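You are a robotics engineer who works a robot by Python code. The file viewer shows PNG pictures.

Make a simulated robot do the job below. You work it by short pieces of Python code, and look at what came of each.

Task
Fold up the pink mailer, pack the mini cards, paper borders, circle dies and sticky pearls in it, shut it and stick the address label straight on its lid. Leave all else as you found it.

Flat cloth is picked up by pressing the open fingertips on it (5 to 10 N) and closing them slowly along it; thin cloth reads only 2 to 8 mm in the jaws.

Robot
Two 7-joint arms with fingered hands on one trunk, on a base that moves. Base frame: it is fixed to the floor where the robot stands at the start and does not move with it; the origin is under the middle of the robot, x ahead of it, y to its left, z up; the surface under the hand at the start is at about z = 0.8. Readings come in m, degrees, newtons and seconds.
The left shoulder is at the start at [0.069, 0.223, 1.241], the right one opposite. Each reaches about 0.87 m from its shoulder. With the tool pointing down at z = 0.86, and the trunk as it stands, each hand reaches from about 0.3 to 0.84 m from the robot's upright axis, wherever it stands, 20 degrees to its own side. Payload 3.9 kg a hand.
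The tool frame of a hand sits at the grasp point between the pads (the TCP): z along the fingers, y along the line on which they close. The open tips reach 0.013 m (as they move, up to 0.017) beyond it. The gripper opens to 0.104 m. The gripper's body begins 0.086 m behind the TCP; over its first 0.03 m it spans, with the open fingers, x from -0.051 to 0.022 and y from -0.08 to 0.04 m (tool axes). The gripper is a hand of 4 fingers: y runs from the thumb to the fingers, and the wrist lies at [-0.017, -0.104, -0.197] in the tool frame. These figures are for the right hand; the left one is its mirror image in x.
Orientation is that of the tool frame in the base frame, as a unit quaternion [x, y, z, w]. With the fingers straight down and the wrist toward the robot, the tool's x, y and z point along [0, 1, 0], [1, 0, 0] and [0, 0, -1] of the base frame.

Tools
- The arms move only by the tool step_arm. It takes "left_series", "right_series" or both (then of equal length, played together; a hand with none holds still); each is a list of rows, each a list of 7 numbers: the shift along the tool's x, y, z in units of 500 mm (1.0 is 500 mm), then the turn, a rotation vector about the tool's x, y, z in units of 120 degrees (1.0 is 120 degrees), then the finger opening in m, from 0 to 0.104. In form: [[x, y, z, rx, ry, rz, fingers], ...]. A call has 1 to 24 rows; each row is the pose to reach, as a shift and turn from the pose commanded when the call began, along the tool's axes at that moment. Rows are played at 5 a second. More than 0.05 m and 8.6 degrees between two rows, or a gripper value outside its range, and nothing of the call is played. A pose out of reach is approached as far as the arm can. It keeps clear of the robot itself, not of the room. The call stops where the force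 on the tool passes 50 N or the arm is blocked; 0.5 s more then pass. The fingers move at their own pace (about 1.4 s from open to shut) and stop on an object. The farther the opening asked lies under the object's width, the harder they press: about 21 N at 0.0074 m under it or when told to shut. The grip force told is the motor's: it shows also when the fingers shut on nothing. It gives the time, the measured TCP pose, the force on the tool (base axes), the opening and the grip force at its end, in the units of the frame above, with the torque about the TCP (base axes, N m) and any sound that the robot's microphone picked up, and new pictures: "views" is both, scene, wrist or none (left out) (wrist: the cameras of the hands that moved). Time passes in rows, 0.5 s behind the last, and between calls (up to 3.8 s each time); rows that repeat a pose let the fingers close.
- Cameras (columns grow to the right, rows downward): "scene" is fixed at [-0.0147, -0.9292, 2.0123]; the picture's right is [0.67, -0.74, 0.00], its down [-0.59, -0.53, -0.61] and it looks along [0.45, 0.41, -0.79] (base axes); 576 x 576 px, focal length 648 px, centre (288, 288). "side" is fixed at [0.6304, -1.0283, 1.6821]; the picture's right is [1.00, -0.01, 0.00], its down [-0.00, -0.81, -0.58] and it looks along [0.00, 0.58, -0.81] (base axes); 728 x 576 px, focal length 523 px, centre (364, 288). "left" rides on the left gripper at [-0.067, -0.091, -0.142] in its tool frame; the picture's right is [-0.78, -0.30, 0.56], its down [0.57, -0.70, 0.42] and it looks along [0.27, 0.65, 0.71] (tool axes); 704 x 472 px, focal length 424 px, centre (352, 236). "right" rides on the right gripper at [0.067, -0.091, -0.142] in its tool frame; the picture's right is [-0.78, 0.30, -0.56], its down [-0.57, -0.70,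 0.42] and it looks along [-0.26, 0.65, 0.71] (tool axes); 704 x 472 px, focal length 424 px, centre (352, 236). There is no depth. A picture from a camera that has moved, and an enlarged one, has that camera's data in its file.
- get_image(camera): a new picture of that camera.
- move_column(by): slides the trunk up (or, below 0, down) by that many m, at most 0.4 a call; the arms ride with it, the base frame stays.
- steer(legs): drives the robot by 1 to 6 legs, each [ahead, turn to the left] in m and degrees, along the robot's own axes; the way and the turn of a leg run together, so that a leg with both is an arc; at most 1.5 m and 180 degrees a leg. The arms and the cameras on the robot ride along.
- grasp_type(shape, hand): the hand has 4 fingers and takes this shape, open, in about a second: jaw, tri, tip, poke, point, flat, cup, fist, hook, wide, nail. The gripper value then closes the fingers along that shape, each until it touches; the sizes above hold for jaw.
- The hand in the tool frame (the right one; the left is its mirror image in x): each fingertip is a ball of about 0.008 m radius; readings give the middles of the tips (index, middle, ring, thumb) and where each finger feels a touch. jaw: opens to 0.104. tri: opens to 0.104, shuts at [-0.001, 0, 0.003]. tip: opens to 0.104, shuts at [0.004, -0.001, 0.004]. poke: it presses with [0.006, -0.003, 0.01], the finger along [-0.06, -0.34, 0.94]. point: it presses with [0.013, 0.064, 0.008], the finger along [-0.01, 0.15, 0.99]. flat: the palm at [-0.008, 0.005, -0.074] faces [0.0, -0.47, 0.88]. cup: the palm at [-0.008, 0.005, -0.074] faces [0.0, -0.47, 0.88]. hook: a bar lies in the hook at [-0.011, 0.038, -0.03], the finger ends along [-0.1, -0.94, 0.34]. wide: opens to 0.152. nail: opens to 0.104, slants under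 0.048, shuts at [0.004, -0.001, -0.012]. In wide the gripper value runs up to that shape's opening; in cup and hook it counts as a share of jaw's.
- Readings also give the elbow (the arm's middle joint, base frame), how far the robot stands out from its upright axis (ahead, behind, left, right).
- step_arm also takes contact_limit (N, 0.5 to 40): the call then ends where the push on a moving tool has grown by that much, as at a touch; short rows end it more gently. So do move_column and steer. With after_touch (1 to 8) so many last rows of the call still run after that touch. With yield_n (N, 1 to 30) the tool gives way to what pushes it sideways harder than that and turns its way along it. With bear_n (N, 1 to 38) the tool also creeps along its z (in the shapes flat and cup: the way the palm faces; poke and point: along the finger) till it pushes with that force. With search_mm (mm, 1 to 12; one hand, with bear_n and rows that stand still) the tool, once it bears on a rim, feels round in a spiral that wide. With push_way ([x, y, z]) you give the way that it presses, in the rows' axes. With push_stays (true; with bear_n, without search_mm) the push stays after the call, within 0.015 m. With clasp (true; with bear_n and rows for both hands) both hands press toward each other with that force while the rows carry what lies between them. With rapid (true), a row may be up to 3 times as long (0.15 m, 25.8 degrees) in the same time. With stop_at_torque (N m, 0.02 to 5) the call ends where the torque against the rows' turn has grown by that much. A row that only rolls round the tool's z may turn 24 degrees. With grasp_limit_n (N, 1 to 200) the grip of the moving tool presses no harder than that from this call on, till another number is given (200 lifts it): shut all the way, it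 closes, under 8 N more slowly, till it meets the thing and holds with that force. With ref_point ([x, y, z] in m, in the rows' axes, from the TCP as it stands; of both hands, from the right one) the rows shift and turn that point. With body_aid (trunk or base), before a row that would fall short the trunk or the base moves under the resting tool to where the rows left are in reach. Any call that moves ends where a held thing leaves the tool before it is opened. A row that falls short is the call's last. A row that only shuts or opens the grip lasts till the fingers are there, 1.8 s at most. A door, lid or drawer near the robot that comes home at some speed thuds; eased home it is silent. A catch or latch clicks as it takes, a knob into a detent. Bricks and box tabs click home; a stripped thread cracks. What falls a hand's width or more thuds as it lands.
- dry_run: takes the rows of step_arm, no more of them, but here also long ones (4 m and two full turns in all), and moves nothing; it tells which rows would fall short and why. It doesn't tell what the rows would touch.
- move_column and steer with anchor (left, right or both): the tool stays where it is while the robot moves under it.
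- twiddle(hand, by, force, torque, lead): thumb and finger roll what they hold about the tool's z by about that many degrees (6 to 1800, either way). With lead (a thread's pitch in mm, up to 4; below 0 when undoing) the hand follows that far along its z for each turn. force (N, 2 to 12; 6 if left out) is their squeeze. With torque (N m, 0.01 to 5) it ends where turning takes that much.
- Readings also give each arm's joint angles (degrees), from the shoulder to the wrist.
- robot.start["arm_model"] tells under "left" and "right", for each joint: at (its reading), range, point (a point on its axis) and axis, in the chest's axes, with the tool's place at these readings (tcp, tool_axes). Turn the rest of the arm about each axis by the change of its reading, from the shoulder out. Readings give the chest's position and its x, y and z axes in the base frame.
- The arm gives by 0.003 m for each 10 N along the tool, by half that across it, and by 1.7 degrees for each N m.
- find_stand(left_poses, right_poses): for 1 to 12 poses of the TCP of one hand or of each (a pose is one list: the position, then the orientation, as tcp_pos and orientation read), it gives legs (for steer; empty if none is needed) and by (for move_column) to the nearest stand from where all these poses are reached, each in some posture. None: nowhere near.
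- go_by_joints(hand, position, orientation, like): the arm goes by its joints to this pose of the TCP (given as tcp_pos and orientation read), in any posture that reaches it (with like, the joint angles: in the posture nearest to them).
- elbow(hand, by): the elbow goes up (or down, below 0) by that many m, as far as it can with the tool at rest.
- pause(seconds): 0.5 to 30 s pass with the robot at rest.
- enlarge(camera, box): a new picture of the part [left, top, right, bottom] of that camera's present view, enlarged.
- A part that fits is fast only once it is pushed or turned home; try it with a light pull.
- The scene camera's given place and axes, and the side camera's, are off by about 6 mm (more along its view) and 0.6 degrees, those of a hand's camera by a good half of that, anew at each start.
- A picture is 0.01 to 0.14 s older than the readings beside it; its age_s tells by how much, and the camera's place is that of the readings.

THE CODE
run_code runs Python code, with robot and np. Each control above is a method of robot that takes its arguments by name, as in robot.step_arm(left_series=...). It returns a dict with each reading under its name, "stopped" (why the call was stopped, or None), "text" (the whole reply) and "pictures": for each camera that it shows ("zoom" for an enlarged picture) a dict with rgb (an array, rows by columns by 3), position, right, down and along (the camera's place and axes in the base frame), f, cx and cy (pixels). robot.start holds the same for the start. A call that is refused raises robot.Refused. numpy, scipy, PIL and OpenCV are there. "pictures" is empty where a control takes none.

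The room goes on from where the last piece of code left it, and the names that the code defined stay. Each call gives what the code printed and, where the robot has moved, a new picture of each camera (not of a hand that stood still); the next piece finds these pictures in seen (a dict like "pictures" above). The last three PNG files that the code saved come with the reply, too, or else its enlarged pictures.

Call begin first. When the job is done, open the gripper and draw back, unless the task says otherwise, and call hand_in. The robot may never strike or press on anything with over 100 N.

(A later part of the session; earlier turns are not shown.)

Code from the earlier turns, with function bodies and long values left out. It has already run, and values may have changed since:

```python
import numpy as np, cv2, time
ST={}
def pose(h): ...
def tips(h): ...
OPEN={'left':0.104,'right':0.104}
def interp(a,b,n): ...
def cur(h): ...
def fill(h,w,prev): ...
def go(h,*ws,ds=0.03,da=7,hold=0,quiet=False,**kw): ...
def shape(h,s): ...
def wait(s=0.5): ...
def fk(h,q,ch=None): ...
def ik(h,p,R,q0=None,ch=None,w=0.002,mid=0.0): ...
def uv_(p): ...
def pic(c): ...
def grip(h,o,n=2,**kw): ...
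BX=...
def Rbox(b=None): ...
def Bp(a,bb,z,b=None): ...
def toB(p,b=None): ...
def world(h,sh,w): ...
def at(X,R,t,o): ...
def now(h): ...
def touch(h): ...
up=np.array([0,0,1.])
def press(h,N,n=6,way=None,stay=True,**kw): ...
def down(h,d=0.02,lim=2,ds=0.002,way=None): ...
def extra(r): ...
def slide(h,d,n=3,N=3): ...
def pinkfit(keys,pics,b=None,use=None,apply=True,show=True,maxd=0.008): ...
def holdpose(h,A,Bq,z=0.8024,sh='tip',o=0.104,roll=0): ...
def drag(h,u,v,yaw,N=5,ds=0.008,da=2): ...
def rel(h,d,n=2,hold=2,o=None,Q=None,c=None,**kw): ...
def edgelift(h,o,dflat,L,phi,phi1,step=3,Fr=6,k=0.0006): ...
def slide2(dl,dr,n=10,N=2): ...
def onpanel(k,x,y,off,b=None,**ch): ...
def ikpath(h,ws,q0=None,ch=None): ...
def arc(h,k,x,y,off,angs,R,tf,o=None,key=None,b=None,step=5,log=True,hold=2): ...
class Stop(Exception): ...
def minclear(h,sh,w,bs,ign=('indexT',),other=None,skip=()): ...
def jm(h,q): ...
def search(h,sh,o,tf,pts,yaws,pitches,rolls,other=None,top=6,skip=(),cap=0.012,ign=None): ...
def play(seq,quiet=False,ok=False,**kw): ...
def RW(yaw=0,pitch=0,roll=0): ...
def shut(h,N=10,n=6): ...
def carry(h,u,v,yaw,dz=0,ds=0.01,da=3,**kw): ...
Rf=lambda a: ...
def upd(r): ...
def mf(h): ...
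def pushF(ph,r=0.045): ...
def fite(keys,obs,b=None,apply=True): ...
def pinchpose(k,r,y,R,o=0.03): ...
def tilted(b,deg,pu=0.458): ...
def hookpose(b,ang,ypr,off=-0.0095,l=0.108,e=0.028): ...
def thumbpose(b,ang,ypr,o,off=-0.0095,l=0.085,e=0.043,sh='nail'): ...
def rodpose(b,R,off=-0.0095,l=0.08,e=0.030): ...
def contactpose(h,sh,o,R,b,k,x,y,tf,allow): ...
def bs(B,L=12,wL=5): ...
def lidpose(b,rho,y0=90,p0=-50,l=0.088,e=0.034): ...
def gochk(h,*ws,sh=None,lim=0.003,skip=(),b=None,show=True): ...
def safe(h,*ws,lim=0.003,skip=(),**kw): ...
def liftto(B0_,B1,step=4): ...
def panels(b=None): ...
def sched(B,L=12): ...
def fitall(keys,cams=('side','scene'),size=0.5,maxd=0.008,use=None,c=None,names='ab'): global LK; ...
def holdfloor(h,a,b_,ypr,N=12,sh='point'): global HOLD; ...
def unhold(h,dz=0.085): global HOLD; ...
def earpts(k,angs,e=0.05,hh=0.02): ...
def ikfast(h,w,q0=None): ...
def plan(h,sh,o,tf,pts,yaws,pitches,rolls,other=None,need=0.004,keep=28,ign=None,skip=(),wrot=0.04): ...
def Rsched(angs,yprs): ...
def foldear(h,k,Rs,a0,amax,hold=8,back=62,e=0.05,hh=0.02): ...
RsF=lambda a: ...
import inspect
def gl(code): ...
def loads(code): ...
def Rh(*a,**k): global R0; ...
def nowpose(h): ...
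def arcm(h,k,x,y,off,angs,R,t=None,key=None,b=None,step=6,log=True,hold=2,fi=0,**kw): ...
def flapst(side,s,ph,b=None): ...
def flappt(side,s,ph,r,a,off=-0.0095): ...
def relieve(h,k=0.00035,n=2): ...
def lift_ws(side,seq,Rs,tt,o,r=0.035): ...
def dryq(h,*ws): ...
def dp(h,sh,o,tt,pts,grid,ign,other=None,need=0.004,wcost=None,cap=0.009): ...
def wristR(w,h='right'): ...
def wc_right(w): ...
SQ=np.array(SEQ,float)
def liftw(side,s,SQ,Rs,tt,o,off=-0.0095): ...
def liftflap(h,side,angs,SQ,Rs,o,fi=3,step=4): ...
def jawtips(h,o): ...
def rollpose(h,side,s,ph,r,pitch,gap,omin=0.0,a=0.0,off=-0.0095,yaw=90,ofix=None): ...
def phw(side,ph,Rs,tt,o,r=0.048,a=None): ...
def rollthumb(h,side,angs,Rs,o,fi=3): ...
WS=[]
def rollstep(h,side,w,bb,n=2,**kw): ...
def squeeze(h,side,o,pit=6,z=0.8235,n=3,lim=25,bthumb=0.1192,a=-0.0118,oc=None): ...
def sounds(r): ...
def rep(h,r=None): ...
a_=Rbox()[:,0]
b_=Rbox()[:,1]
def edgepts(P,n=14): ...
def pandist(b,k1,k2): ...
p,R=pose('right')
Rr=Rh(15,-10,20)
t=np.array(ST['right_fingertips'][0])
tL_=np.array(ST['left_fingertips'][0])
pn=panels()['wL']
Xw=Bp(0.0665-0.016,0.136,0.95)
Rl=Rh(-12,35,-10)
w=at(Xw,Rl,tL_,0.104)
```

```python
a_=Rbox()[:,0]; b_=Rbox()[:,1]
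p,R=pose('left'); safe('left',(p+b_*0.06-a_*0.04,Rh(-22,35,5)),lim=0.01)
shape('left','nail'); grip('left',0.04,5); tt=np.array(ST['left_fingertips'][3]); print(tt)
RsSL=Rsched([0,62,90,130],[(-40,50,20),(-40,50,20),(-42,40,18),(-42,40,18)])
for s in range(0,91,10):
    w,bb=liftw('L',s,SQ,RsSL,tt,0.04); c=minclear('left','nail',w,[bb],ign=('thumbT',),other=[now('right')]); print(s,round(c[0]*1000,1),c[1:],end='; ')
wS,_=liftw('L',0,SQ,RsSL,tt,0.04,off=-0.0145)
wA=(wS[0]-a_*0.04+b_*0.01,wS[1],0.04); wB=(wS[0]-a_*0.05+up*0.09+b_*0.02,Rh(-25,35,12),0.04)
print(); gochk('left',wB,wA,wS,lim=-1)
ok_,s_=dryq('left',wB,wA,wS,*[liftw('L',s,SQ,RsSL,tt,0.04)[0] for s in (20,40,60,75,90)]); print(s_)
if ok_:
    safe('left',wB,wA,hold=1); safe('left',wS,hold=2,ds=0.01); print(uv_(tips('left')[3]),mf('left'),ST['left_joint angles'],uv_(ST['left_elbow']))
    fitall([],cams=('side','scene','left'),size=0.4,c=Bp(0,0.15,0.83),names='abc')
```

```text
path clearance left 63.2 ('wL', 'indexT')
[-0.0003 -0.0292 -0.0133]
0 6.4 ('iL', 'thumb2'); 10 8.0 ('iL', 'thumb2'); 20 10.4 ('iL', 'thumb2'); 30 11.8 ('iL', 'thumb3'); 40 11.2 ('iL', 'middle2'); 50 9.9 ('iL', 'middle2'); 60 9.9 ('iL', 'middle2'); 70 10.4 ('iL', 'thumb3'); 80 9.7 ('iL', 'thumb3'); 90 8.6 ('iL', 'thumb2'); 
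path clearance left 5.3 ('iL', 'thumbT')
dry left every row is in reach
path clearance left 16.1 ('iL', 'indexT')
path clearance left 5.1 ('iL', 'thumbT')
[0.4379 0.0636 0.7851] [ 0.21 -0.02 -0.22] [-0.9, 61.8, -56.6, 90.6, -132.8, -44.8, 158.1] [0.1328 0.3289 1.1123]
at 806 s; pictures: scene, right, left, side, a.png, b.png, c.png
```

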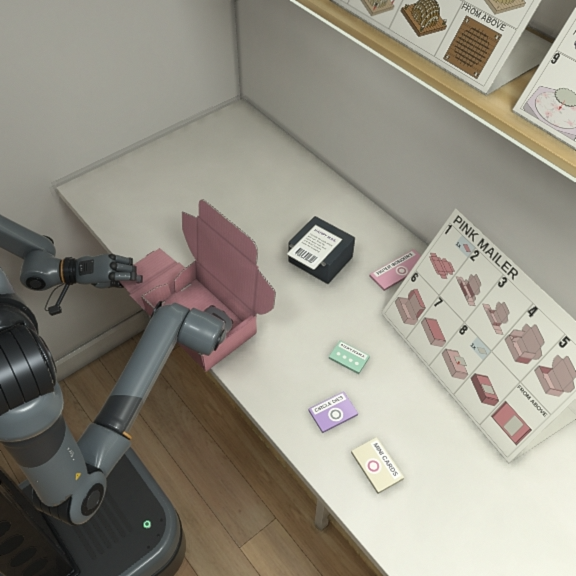

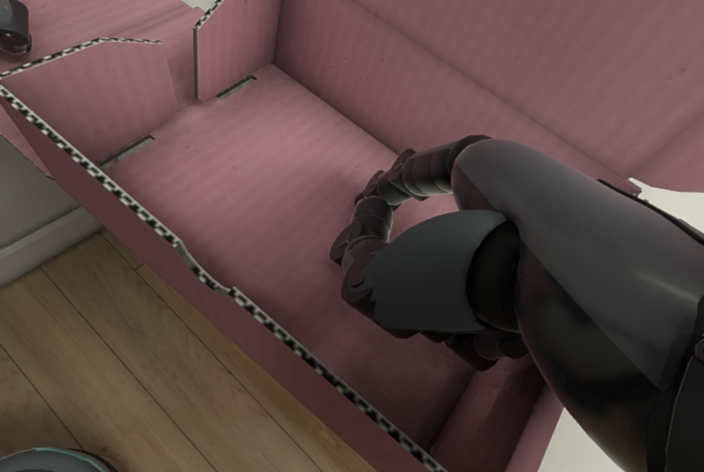

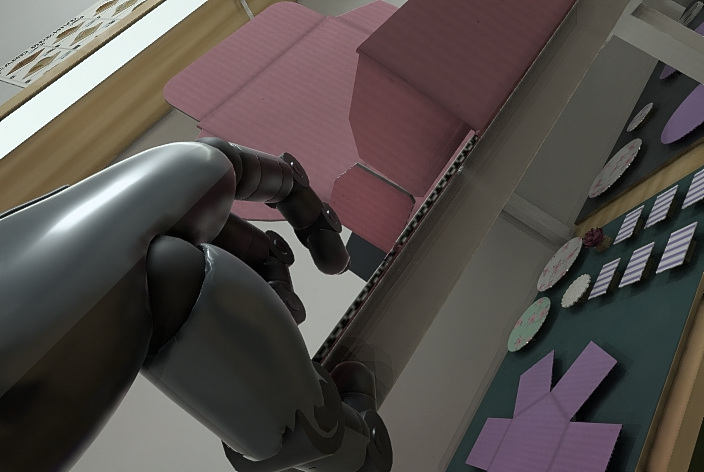

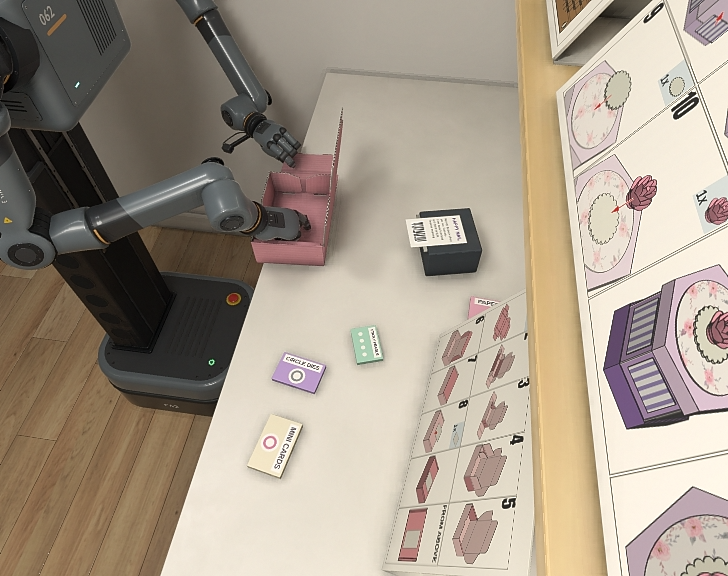

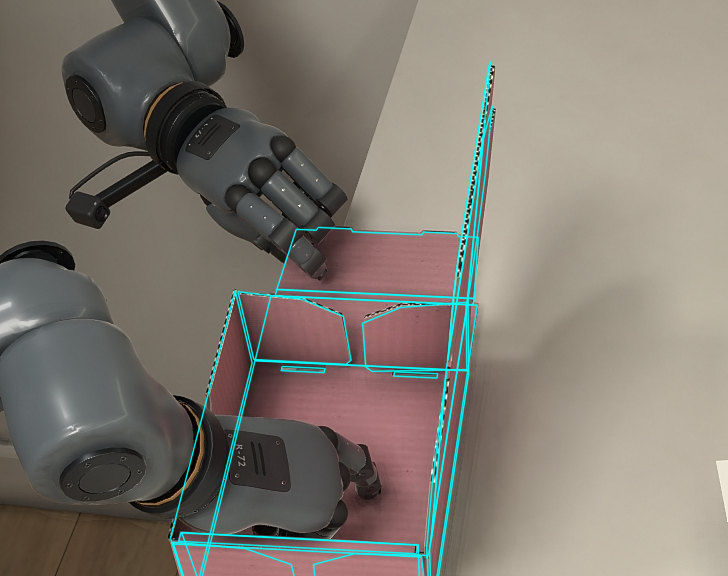

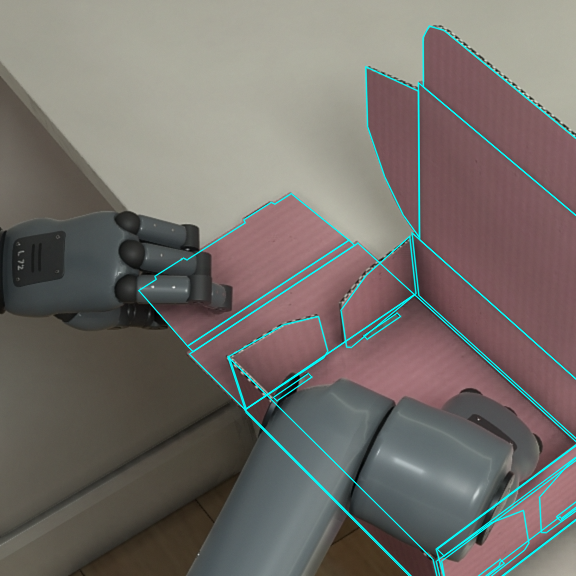

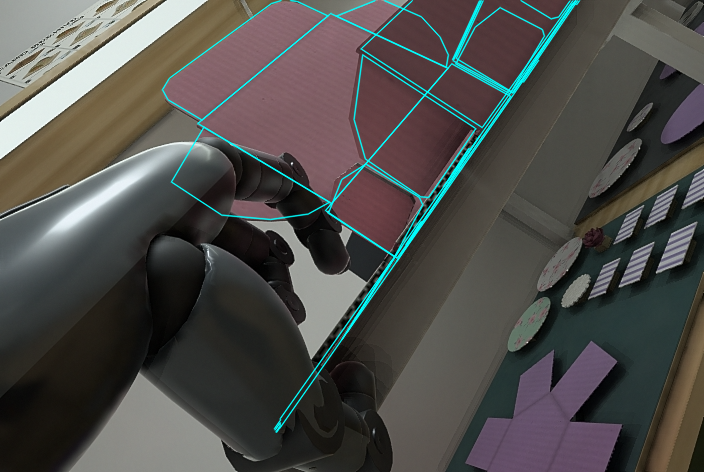

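```python
def elb(): 
    e=uv_(ST['left_elbow']); print('   elbow',np.round(e,3))
    if e[1]>0.362: raise Stop('elbow near wall')
go('left',liftw('L',0,SQ,RsSL,tt,0.04)[0],quiet=True)
for a0,a1 in ((0,10),(10,22),(22,36),(36,50),(50,62),(62,74),(74,84),(84,90)):
    liftflap('left','L',[a0,a1],SQ,RsSL,0.04); elb()
fitall([],cams=('side','scene','right'),size=0.4,c=Bp(0,0.1,0.87),names='abc')
```

```text
s 10 Fn -0.85 Fr -0.60 Fa 0.22 r 0.0441 off -0.0091 other [ 2.44  0.86 12.85] [3] [  -2.   67.  -55.   97. -129.  -43.  156.]
   elbow [0.133 0.344 1.131]
s 22 Fn -0.73 Fr -0.19 Fa -0.55 r 0.0481 off -0.0081 other [ 2.44  0.74 13.04] [3] [  -3.   70.  -52.  103. -127.  -40.  156.]
   elbow [0.126 0.352 1.156]
s 36 Fn -0.83 Fr -0.05 Fa -0.68 r 0.0499 off -0.0117 other [ 2.01  0.15 13.38] [3] [  -5.   72.  -50.  108. -124.  -37.  152.]
   elbow [0.119 0.357 1.163]
s 50 Fn -1.39 Fr -0.25 Fa 0.02 r 0.0496 off -0.0082 other [ 1.1   0.08 12.93] [3] [  -5.   71.  -48.  113. -120.  -34.  147.]
   elbow [0.117 0.356 1.16 ]
s 62 Fn -0.85 Fr -0.21 Fa 0.35 r 0.0522 off -0.0095 other [ 2.59  1.27 12.58] [3] [  -6.   68.  -46.  115. -116.  -30.  140.]
   elbow [0.118 0.351 1.147]
s 74 Fn -0.88 Fr 0.14 Fa 0.22 r 0.0461 off -0.0097 other [ 1.96  0.25 12.72] [3] [  -9.   62.  -41.  118. -109.  -19.  130.]
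   elbow [0.103 0.332 1.12 ]
s 84 Fn -0.90 Fr 0.13 Fa -0.10 r 0.0513 off -0.0105 other [ 1.9   0.59 12.58] [3] [-17.  46. -33. 119. -98.  -6. 107.]
   elbow [0.057 0.285 1.064]
s 90 Fn -1.56 Fr 0.05 Fa -0.13 r 0.0504 off -0.0086 other [ 1.46  0.29 12.95] [3] [ -26.   26.  -22.  118. -110.   13.  103.]
   elbow [0.012 0.198 1.022]
at 817 s; pictures: scene, left, side, a.png, b.png, c.png
```

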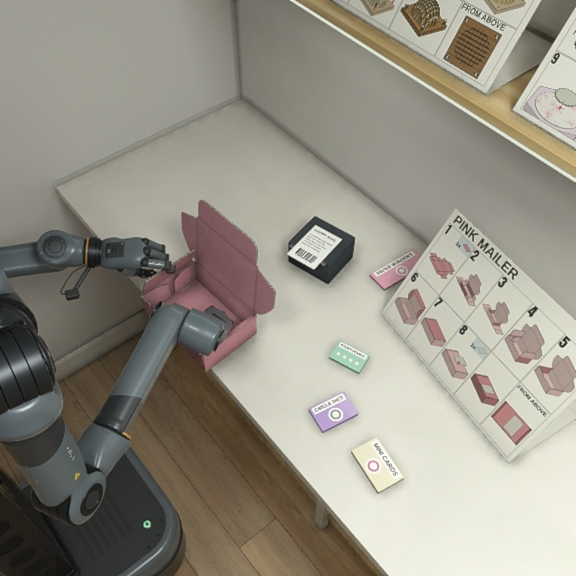

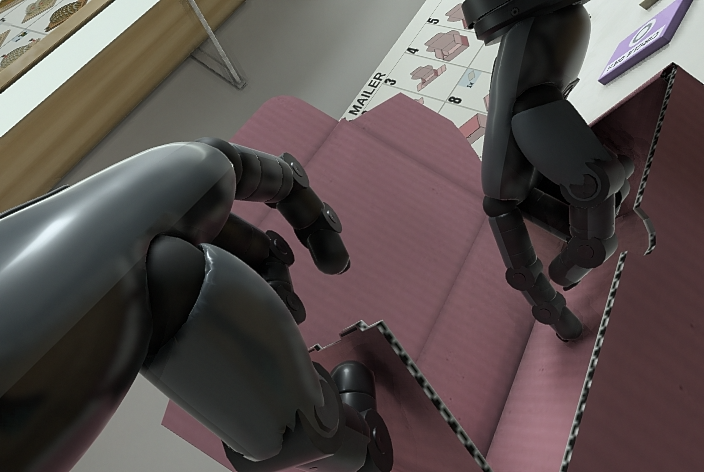

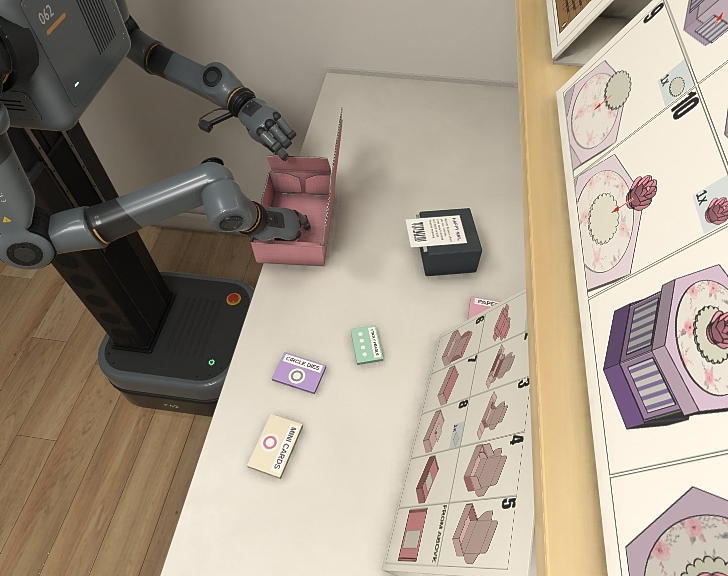

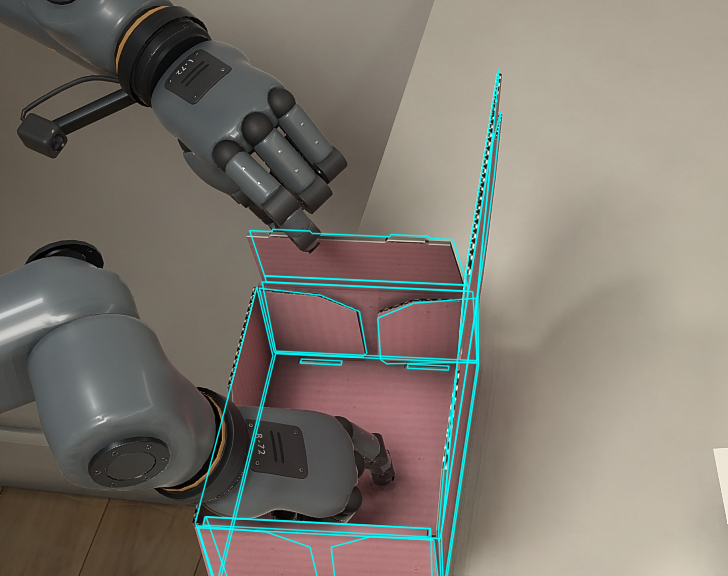

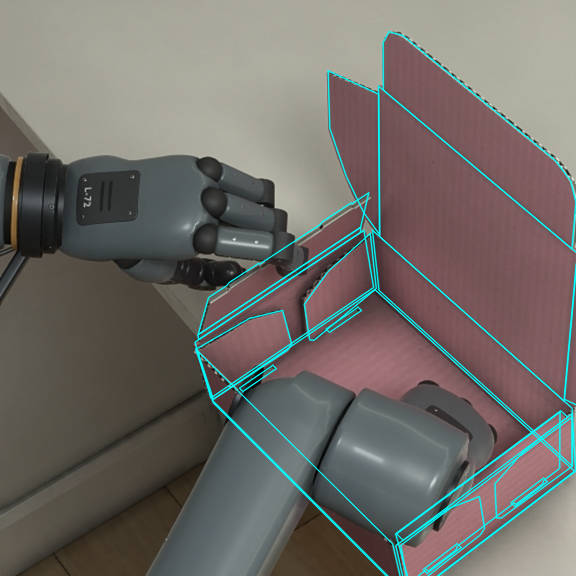

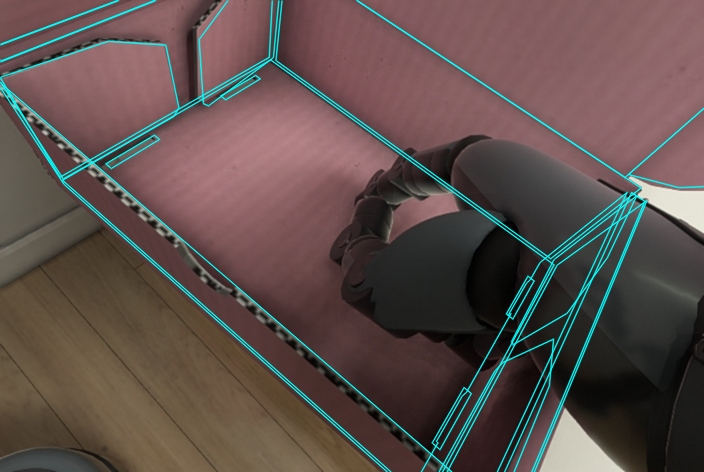

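```python
tt=np.array(ST['left_fingertips'][3])
RsPL=Rsched([22,45,75,100],[(-42,40,18),(-42,18,6),(-42,2,0),(-35,0,0)])
for ph in (30,45,60,75,85,95): w,bb=phw('L',ph,RsPL,tt,0.04); print(ph,minclear('left','nail',w,[bb],ign=('thumbT',),other=[now('right')]))
ok_,s_=dryq('left',*[phw('L',ph,RsPL,tt,0.04)[0] for ph in (30,40,50,60,70,80,95)]); print(s_)
if ok_:
    wait(3)
    for a0,a1 in ((22,35),(35,50),(50,65),(65,80),(80,95)): rollthumb('left','L',[a0,a1],RsPL,0.04); elb()
    fitall([],cams=('side','scene','right'),size=0.35,c=Bp(0,0.08,0.86),names='abc')
```

```text
30 (0.008209048642413211, 'iL', 'thumb2')
45 (0.00788073813718188, 'iL', 'thumb2')
60 (0.0074299520171748675, 'iL', 'thumb2')
75 (0.007190928087387775, 'iL', 'thumb2')
85 (0.0053122054884452916, 'iL', 'thumb2')
95 (0.003552070147113553, 'iL', 'thumb2')
dry left every row is in reach
   | left_mean force: [-0.11, 1.42, 0.32] | left_touch: [-, -, -, [-0.0059, -0.0239, -0.0046]] | right_mean force: [1.11, -0.11, 13.08]
ph 35 Fn -2.07 Fr 0.27 Fa -0.53 r 0.0516 off -0.0101 other [ 1.29  0.44 12.83] [3] [ -26.    7.  -13.  122. -140.   40.  125.]
   elbow [0.014 0.109 1.005]
ph 50 Fn -2.13 Fr -0.75 Fa 0.26 r 0.0438 off -0.0088 other [ 0.78  0.35 12.7 ] [3] [ -17.    9.  -14.  122. -154.   56.  148.]
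   elbow [0.058 0.125 0.991]
ph 65 Fn -1.80 Fr -0.60 Fa -0.49 r 0.0498 off -0.0098 other [ 0.68 -0.05 13.43] [3] [  -8.   12.  -17.  119. -157.   65.  159.]
   elbow [0.107 0.143 0.985]
ph 80 Fn -1.41 Fr -0.54 Fa -0.19 r 0.0481 off -0.0098 other [ 1.17  0.01 12.96] [3] [  -2.   13.  -19.  114. -158.   70.  166.]
   elbow [0.135 0.143 0.988]
ph 95 Fn -2.18 Fr 0.17 Fa -0.20 r 0.0487 off -0.0097 other [ 1.01  0.24 12.86] [3] [  -3.   11.  -20.  113. -164.   70.  170.]
   elbow [0.132 0.134 0.986]
at 827 s; pictures: scene, left, side, a.png, b.png, c.png
```

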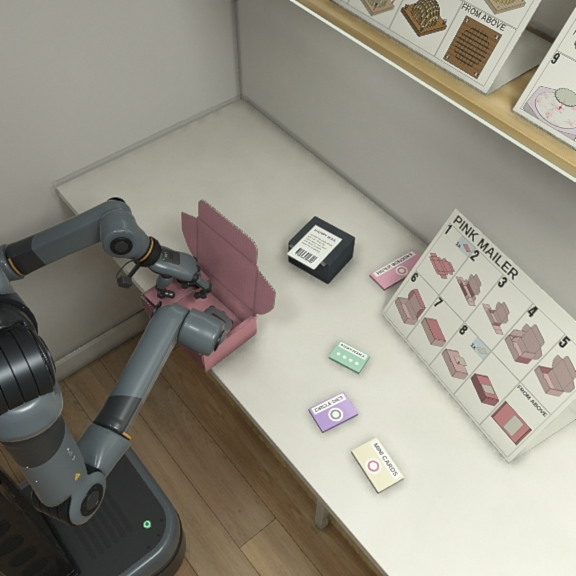

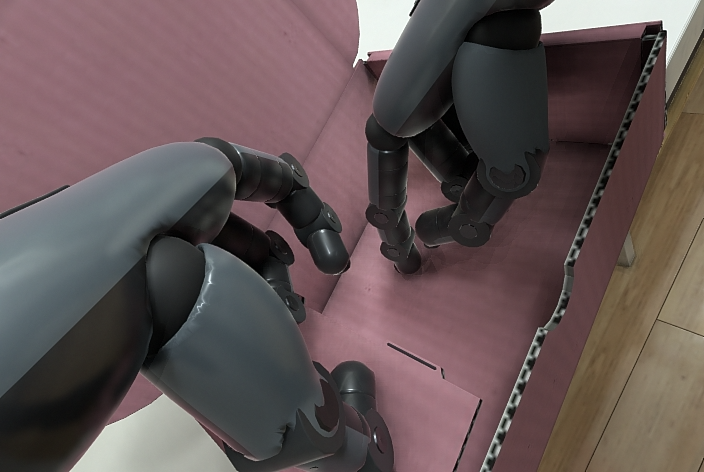

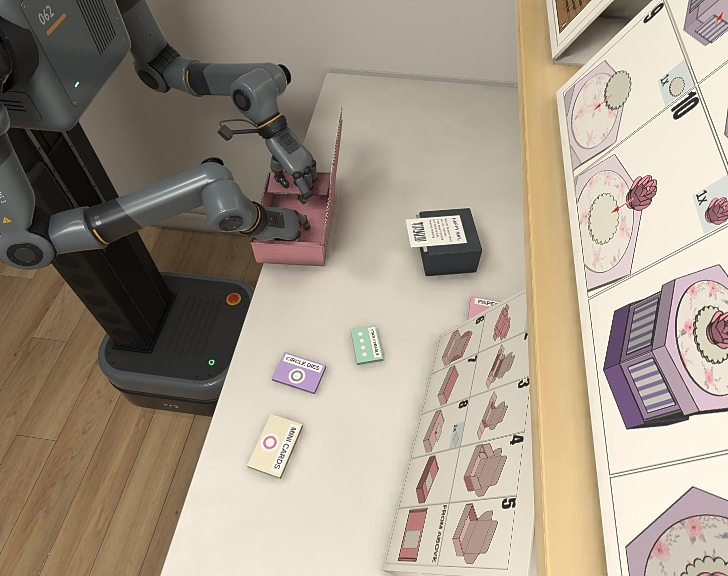

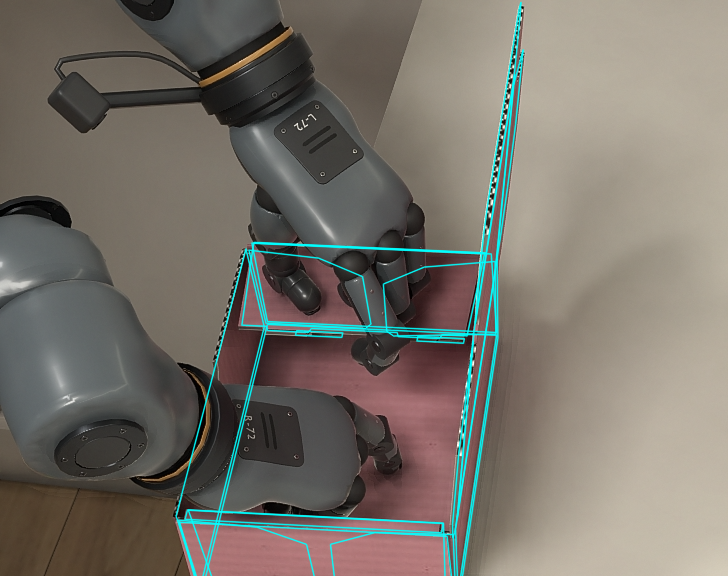

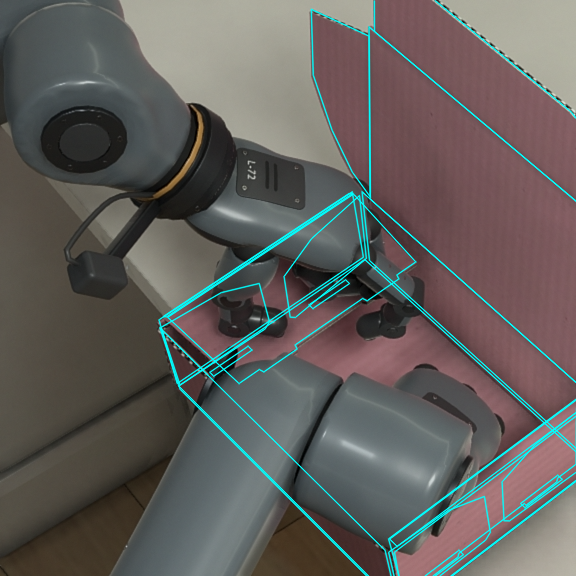

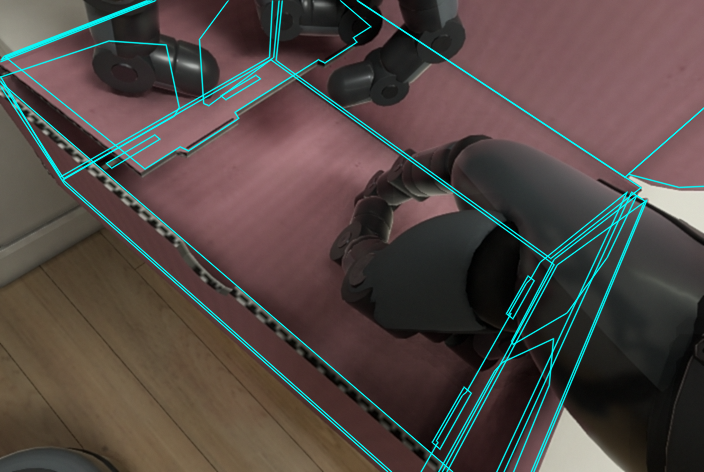

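```python
wait(7)
rollthumb('left','L',[95,70,50,35,22],RsPL,0.04)
BX.update(sL=69,tL=35,iL=25)
p,R=pose('left'); safe('left',(p+up*0.035+b_*0.02,R),(p+up*0.06+b_*0.06,R),lim=0.002,hold=1)
shape('left','jaw'); grip('left',0.054,5)
fitall(['sL','iL'],cams=('side','scene','right'),size=0.35,c=Bp(0,0.08,0.86),names='abc',maxd=0.005)
print(ST['left_joint angles'],ST['stands out'],uv_(ST['left_elbow'])); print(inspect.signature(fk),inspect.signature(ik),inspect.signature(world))
p,R=pose('left'); q0=np.array(ST['left_joint angles'])
w0,_=rollpose('left','L',69,60,0.047,30,0.008,off=-0.018,ofix=0.054); w00=(w0[0]+up*0.04+b_*0.03,w0[1],0.054)
for qq in ([60,55,-110,100,-10,18,60],[-10,35,-30,120,40,30,-30],[10,40,-50,120,-60,-30,90]):
    q,e1,e2,pp=ik('left',w00[0],w00[1],q0=np.array(qq,float)); print(np.round(q),round(e1,4),round(e2,1),np.round(uv_(pp[3]),3))
```

```text
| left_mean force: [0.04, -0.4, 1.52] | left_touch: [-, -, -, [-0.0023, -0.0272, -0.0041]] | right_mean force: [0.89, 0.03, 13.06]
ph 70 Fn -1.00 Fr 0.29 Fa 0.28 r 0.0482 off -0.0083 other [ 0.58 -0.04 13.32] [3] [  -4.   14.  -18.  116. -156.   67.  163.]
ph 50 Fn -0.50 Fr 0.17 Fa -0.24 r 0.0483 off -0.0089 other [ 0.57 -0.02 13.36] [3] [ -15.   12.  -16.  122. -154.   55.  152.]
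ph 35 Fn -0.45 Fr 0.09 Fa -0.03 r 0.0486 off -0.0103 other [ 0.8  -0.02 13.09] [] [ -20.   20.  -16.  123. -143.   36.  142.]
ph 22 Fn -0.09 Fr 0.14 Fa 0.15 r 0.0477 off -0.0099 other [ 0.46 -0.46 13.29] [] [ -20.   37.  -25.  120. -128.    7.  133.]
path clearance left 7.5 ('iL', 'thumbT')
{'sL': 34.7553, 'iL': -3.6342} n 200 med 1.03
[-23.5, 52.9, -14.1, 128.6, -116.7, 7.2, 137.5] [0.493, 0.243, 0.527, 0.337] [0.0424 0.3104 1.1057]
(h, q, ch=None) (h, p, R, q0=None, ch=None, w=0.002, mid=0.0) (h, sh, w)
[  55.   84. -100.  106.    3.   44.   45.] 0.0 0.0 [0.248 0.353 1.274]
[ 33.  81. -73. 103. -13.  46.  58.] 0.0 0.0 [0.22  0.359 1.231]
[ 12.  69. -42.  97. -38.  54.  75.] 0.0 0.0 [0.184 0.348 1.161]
at 848 s; pictures: scene, right, left, side, a.png, b.png, c.png
```

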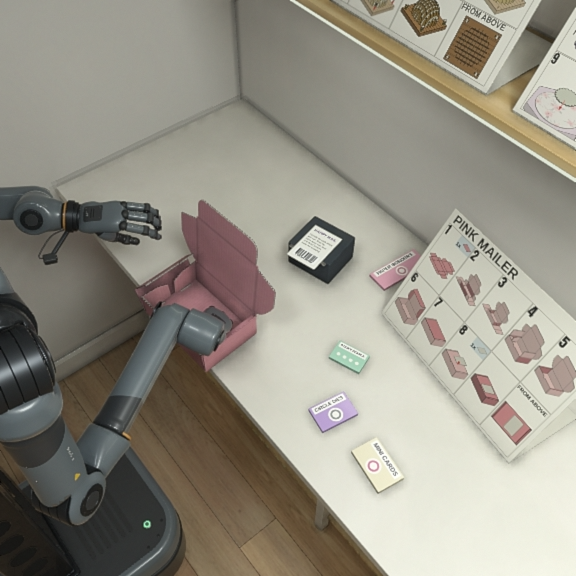

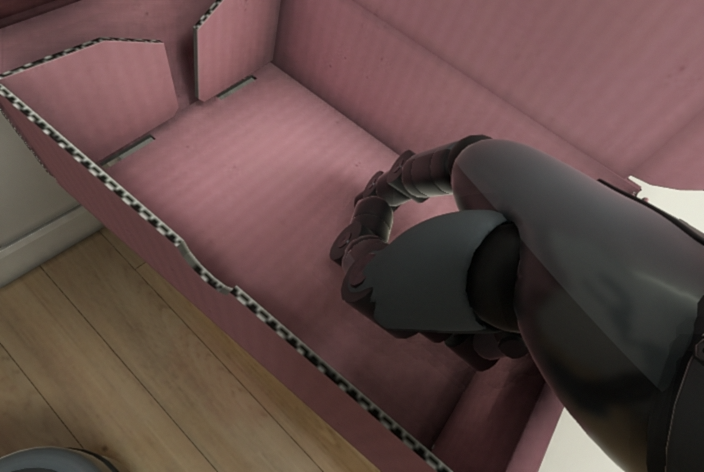

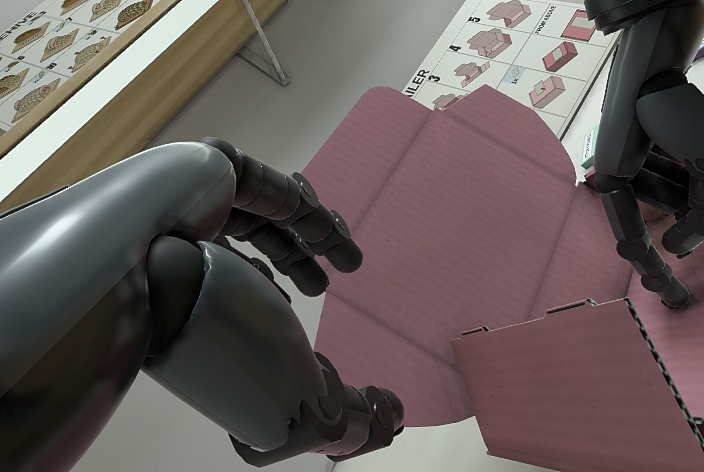

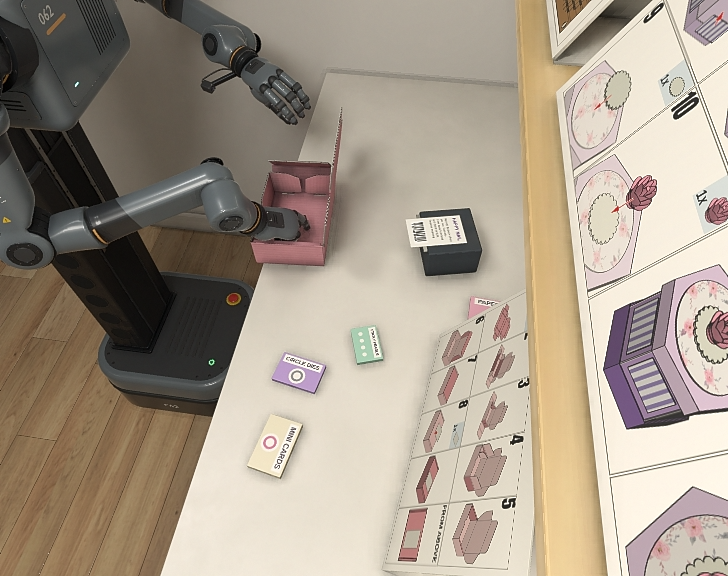

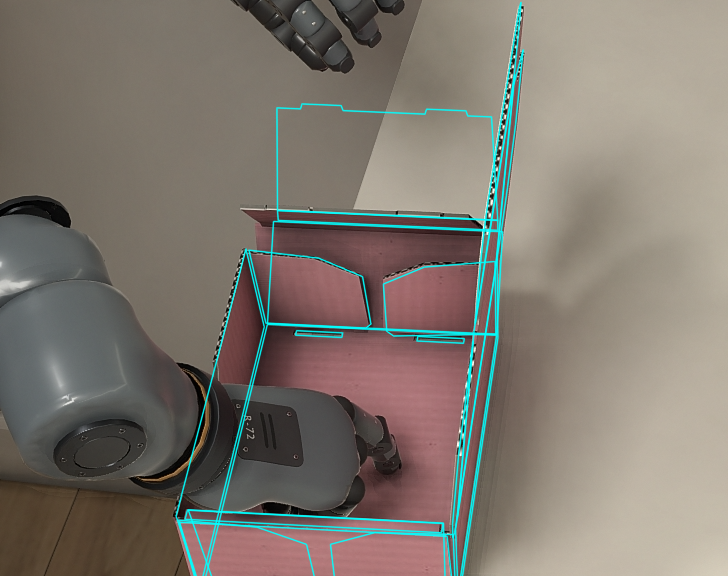

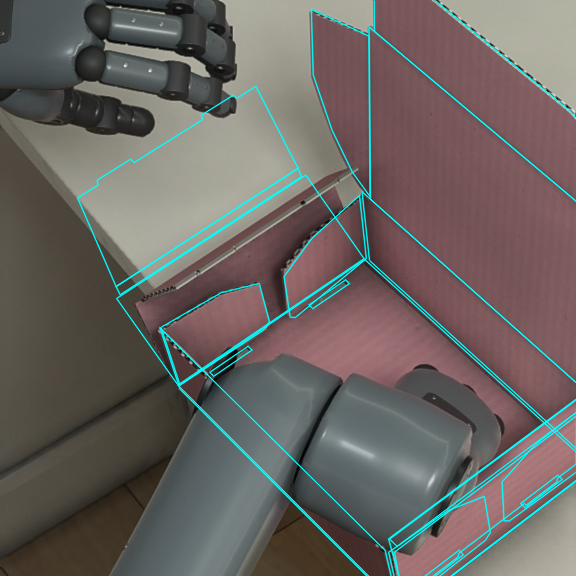

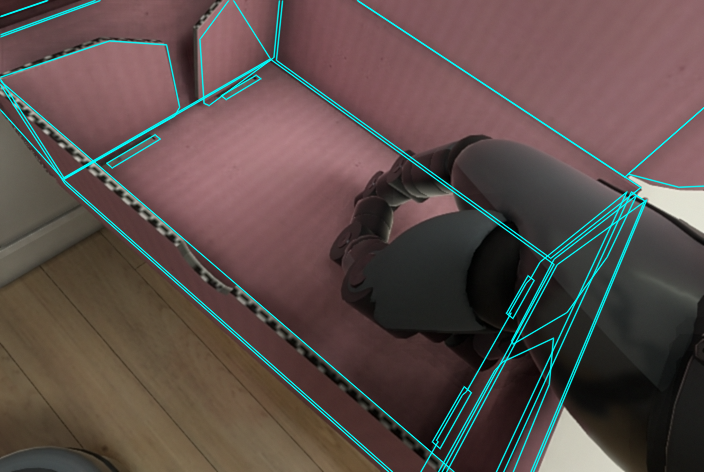

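```python
BX.update(sL=69,tL=35,iL=25)
fite(['sL','iL'],[(LK['side'],'iL',1,(241,209)),(LK['scene'],'sL',1,(136,303)),(LK['scene'],'iL',10,(358,169)),(LK['left'],'iL',1,(628,298)),(LK['left'],'iL',10,(451,339))])
s0,ph0=BX['sL'],BX['tL']+BX['iL']
RQL=[(s0,ph0,0.047,22,0.008),(80,68,0.047,22,0.008),(90,80,0.047,21,0.006),(90,100,0.046,20,0.004),(90,115,0.046,18,0.002),(90,127,0.046,15,0.001),(90,138,0.046,11,0.001),(90,148,0.047,7,0.001),(90,157,0.047,4,0.001),(90,164,0.047,2,0.001)]
WS=[]
for s,ph,r,pit,gap in RQL:
    w,bb=rollpose('left','L',s,ph,r,pit,gap,ofix=0.054 if ph<=115 else None); WS.append((w,bb)); c=minclear('left','jaw',w,[bb],ign=('indexT','middleT','ringT','thumbT'),other=[now('right')])
    th=toB(w[0]+w[1]@jawtips('left',w[2])[3]); ch=minclear('left','jaw',w,[],ign=(),other=[now('right')])
    print(round(s),round(ph),'o %.4f'%w[2],round(c[0]*1000,1),c[1:],np.round(th,4),round(ch[0]*1000),ch[1:],np.round(wristR(w,'left'),3))
w0,_=rollpose('left','L',s0,ph0,0.047,22,0.008,off=-0.018,ofix=0.054); w00=(w0[0]+up*0.04,w0[1],0.054)
p,R=pose('left'); wm=((p+w00[0])/2+up*0.005-b_*0.01,Rh(-62,24,5),0.054)
print(np.round(wristR((p,R),'left'),3),np.round(wristR(wm,'left'),3),np.round(wristR(w00,'left'),3))
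gochk('left',wm,w00,w0,lim=-1)
print(dryq('left',wm,w00,w0,*[w for w,b in WS]))
```

```text
Traceback (most recent call last):
  File "code143", line 2, in <module>
    fite(['sL','iL'],[(LK['side'],'iL',1,(241,209)),(LK['scene'],'sL',1,(136,303)),(LK['scene'],'iL',10,(358,169)),(LK['left'],'iL',1,(628,298)),(LK['left'],'iL',10,(451,339))])
                                                                                                                    ~~^^^^^^^^
KeyError: 'left'
at 848 s; pictures: none, as the robot has not moved
```

```python
LK['left']=pic('left')
fite(['sL','iL'],[(LK['side'],'iL',1,(241,209)),(LK['scene'],'sL',1,(136,303)),(LK['scene'],'iL',10,(358,169)),(LK['left'],'iL',1,(628,298)),(LK['left'],'iL',10,(451,339))])
s0,ph0=BX['sL'],BX['tL']+BX['iL']
RQL=[(s0,ph0,0.047,22,0.008),(80,68,0.047,22,0.008),(90,80,0.047,21,0.006),(90,100,0.046,20,0.004),(90,115,0.046,18,0.002),(90,127,0.046,15,0.001),(90,138,0.046,11,0.001),(90,148,0.047,7,0.001),(90,157,0.047,4,0.001),(90,164,0.047,2,0.001)]
WS=[]
for s,ph,r,pit,gap in RQL:
    w,bb=rollpose('left','L',s,ph,r,pit,gap,ofix=0.054 if ph<=115 else None); WS.append((w,bb)); c=minclear('left','jaw',w,[bb],ign=('indexT','middleT','ringT','thumbT'),other=[now('right')])
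    th=toB(w[0]+w[1]@jawtips('left',w[2])[3]); ch=minclear('left','jaw',w,[],ign=(),other=[now('right')])
    print(round(s),round(ph),'o %.4f'%w[2],round(c[0]*1000,1),c[1:],np.round(th,4),round(ch[0]*1000),ch[1:],np.round(wristR(w,'left'),3))
w0,_=rollpose('left','L',s0,ph0,0.047,22,0.008,off=-0.018,ofix=0.054); w00=(w0[0]+up*0.04,w0[1],0.054)
p,R=pose('left'); wm=((p+w00[0])/2+up*0.005-b_*0.01,Rh(-62,24,5),0.054)
print(np.round(wristR((p,R),'left'),3),np.round(wristR(wm,'left'),3),np.round(wristR(w00,'left'),3))
gochk('left',wm,w00,w0,lim=-1)
print(dryq('left',wm,w00,w0,*[w for w,b in WS]))
```

```text
{'sL': 69.4362, 'iL': 30.5071} res mm [ 1.2 -0.4  1.3 -0.3  1.4 -0.6 -1.3  0.5  1.8  0.4]
69 66 o 0.0540 6.9 ('iL', 'middle2') [-0.0116  0.1697  0.8842] 76 ('table', 'thumbT') [0.49  0.157 1.044]
80 68 o 0.0540 9.7 ('iL', 'middle3') [-0.0116  0.1485  0.88  ] 72 ('table', 'thumbT') [0.491 0.135 1.039]
90 80 o 0.0540 11.1 ('iL', 'index3') [-0.0116  0.1261  0.8659] 58 ('table', 'thumbT') [0.493 0.11  1.028]
90 100 o 0.0540 11.1 ('iL', 'index3') [-0.0116  0.123   0.8501] 42 ('table', 'thumbT') [0.494 0.104 1.014]
90 115 o 0.0540 10.8 ('iL', 'index3') [-0.0116  0.1242  0.8395] 31 ('table', 'thumbT') [0.494 0.1   1.008]
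90 127 o 0.0459 10.7 ('iL', 'index3') [-0.0117  0.1199  0.8351] 27 ('table', 'thumbT') [0.495 0.09  1.009]
90 138 o 0.0410 10.3 ('iL', 'index3') [-0.0117  0.1199  0.8319] 24 ('table', 'thumbT') [0.495 0.081 1.014]
90 148 o 0.0361 10.0 ('iL', 'index3') [-0.0117  0.1199  0.8288] 21 ('table', 'thumbT') [0.496 0.07  1.018]
90 157 o 0.0305 9.0 ('sL', 'thumb2') [-0.0117  0.1199  0.8266] 19 ('table', 'thumbT') [0.497 0.063 1.02 ]
90 164 o 0.0258 8.2 ('sL', 'thumb2') [-0.0117  0.1199  0.8249] 17 ('table', 'indexT') [0.497 0.059 1.021]
[0.313 0.103 1.073] [0.395 0.129 1.111] [0.49  0.163 1.09 ]
path clearance left 9.0 ('iL', 'middleT')
(True, 'dry left every row is in reach')
at 848 s; pictures: scene, side
```

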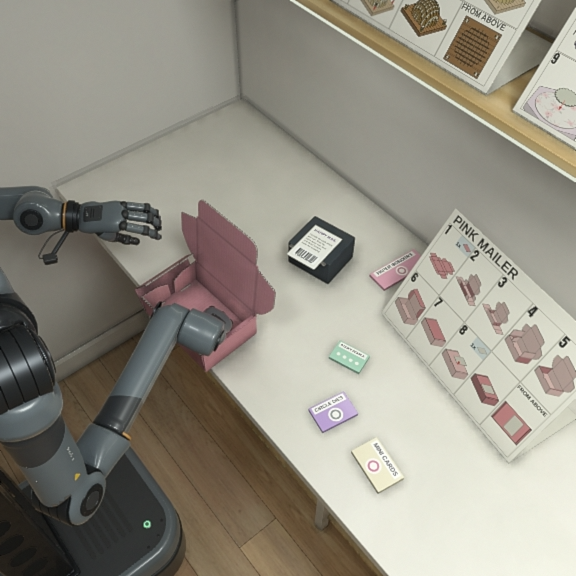

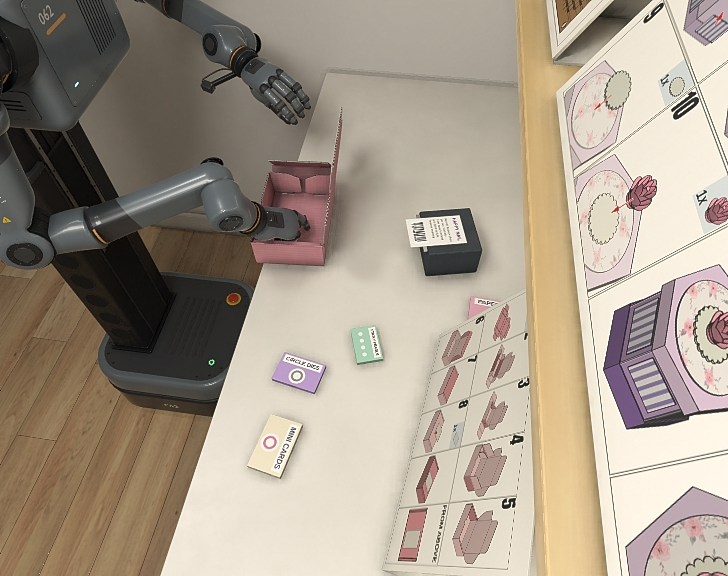

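```python
def elb(lim=0.566):
    e=uv_(ST['left_elbow']); print('   elbow',np.round(e,3),ST['stands out'][2],np.round(ST['left_joint angles']))
    if ST['stands out'][2]>lim: raise Stop('elbow near wall')
def creep(h,*ws,n=3,**kw):
    for w in ws:
        prev=cur(h); w=fill(h,w,prev)
        for x in interp(prev,w,n): go(h,x,quiet=True,**kw); elb()
creep('left',wm,w00,n=3)
go('left',w0,hold=1,quiet=True); elb()
for w,bb in WS[:5]: rollstep('left','L',w,bb,n=4); elb()
fitall([],cams=('side','scene','right'),size=0.3,c=Bp(0,0.08,0.85),names='abc')
```

```text
elbow [0.087 0.342 1.136] 0.558 [ -15.   64.  -19.  126. -106.   10.  139.]
   elbow [0.113 0.349 1.149] 0.564 [ -9.  67. -22. 124. -93.  16. 132.]
   elbow [0.136 0.347 1.143] 0.561 [ -3.  66. -24. 119. -85.  27. 128.]
   elbow [0.144 0.339 1.126] 0.551 [ -1.  62. -24. 113. -74.  38. 112.]
   elbow [0.163 0.33  1.118] 0.544 [  4.  60. -26. 107. -69.  48. 104.]
   elbow [0.186 0.317 1.113] 0.535 [ 10.  57. -29. 100. -66.  59.  98.]
   elbow [0.185 0.308 1.097] 0.523 [ 10.  54. -32.  94. -66.  58.  92.]
s69 ph66 F [ 0.1  0.3 -0.1] r 0.0475 off -0.0110 thumb [-0.0144  0.1692  0.8845] op 0.0536 gf 0.1 other [-0.31 -0.   13.42] [] []
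   elbow [0.185 0.307 1.097] 0.522 [  9.  53. -32.  94. -67.  57.  92.]
s80 ph68 F [ 0.2  0.5 -0. ] r 0.0474 off -0.0108 thumb [-0.0115  0.1477  0.8804] op 0.0537 gf 0.0 other [ 0.32 -0.08 13.31] [] []
   elbow [0.196 0.298 1.086] 0.511 [ 11.  50. -34.  93. -69.  56.  94.]
s90 ph80 F [0.2 0.3 0.7] r 0.0471 off -0.0093 thumb [-0.0116  0.1246  0.8644] op 0.0534 gf 0.1 other [ 0.48 -0.57 13.67] [1] []
   elbow [0.203 0.285 1.077] 0.501 [ 13.  48. -37.  92. -72.  54.  95.]
s90 ph100 F [ 0.4 -0.1  1.4] r 0.0448 off -0.0088 thumb [-0.0119  0.1232  0.8488] op 0.0532 gf 0.1 other [ 0.47  0.22 13.47] [1] []
   elbow [0.209 0.282 1.072] 0.496 [ 13.  47. -38.  90. -74.  53.  95.]
s90 ph115 F [-0.4 -0.2  2.1] r 0.0469 off -0.0107 thumb [-0.0106  0.1217  0.8389] op 0.0532 gf 0.0 other [ 0.6  -0.28 13.12] [1] []
   elbow [0.215 0.278 1.072] 0.493 [ 14.  46. -40.  89. -75.  53.  96.]
at 863 s; pictures: scene, left, side, a.png, b.png, c.png
```

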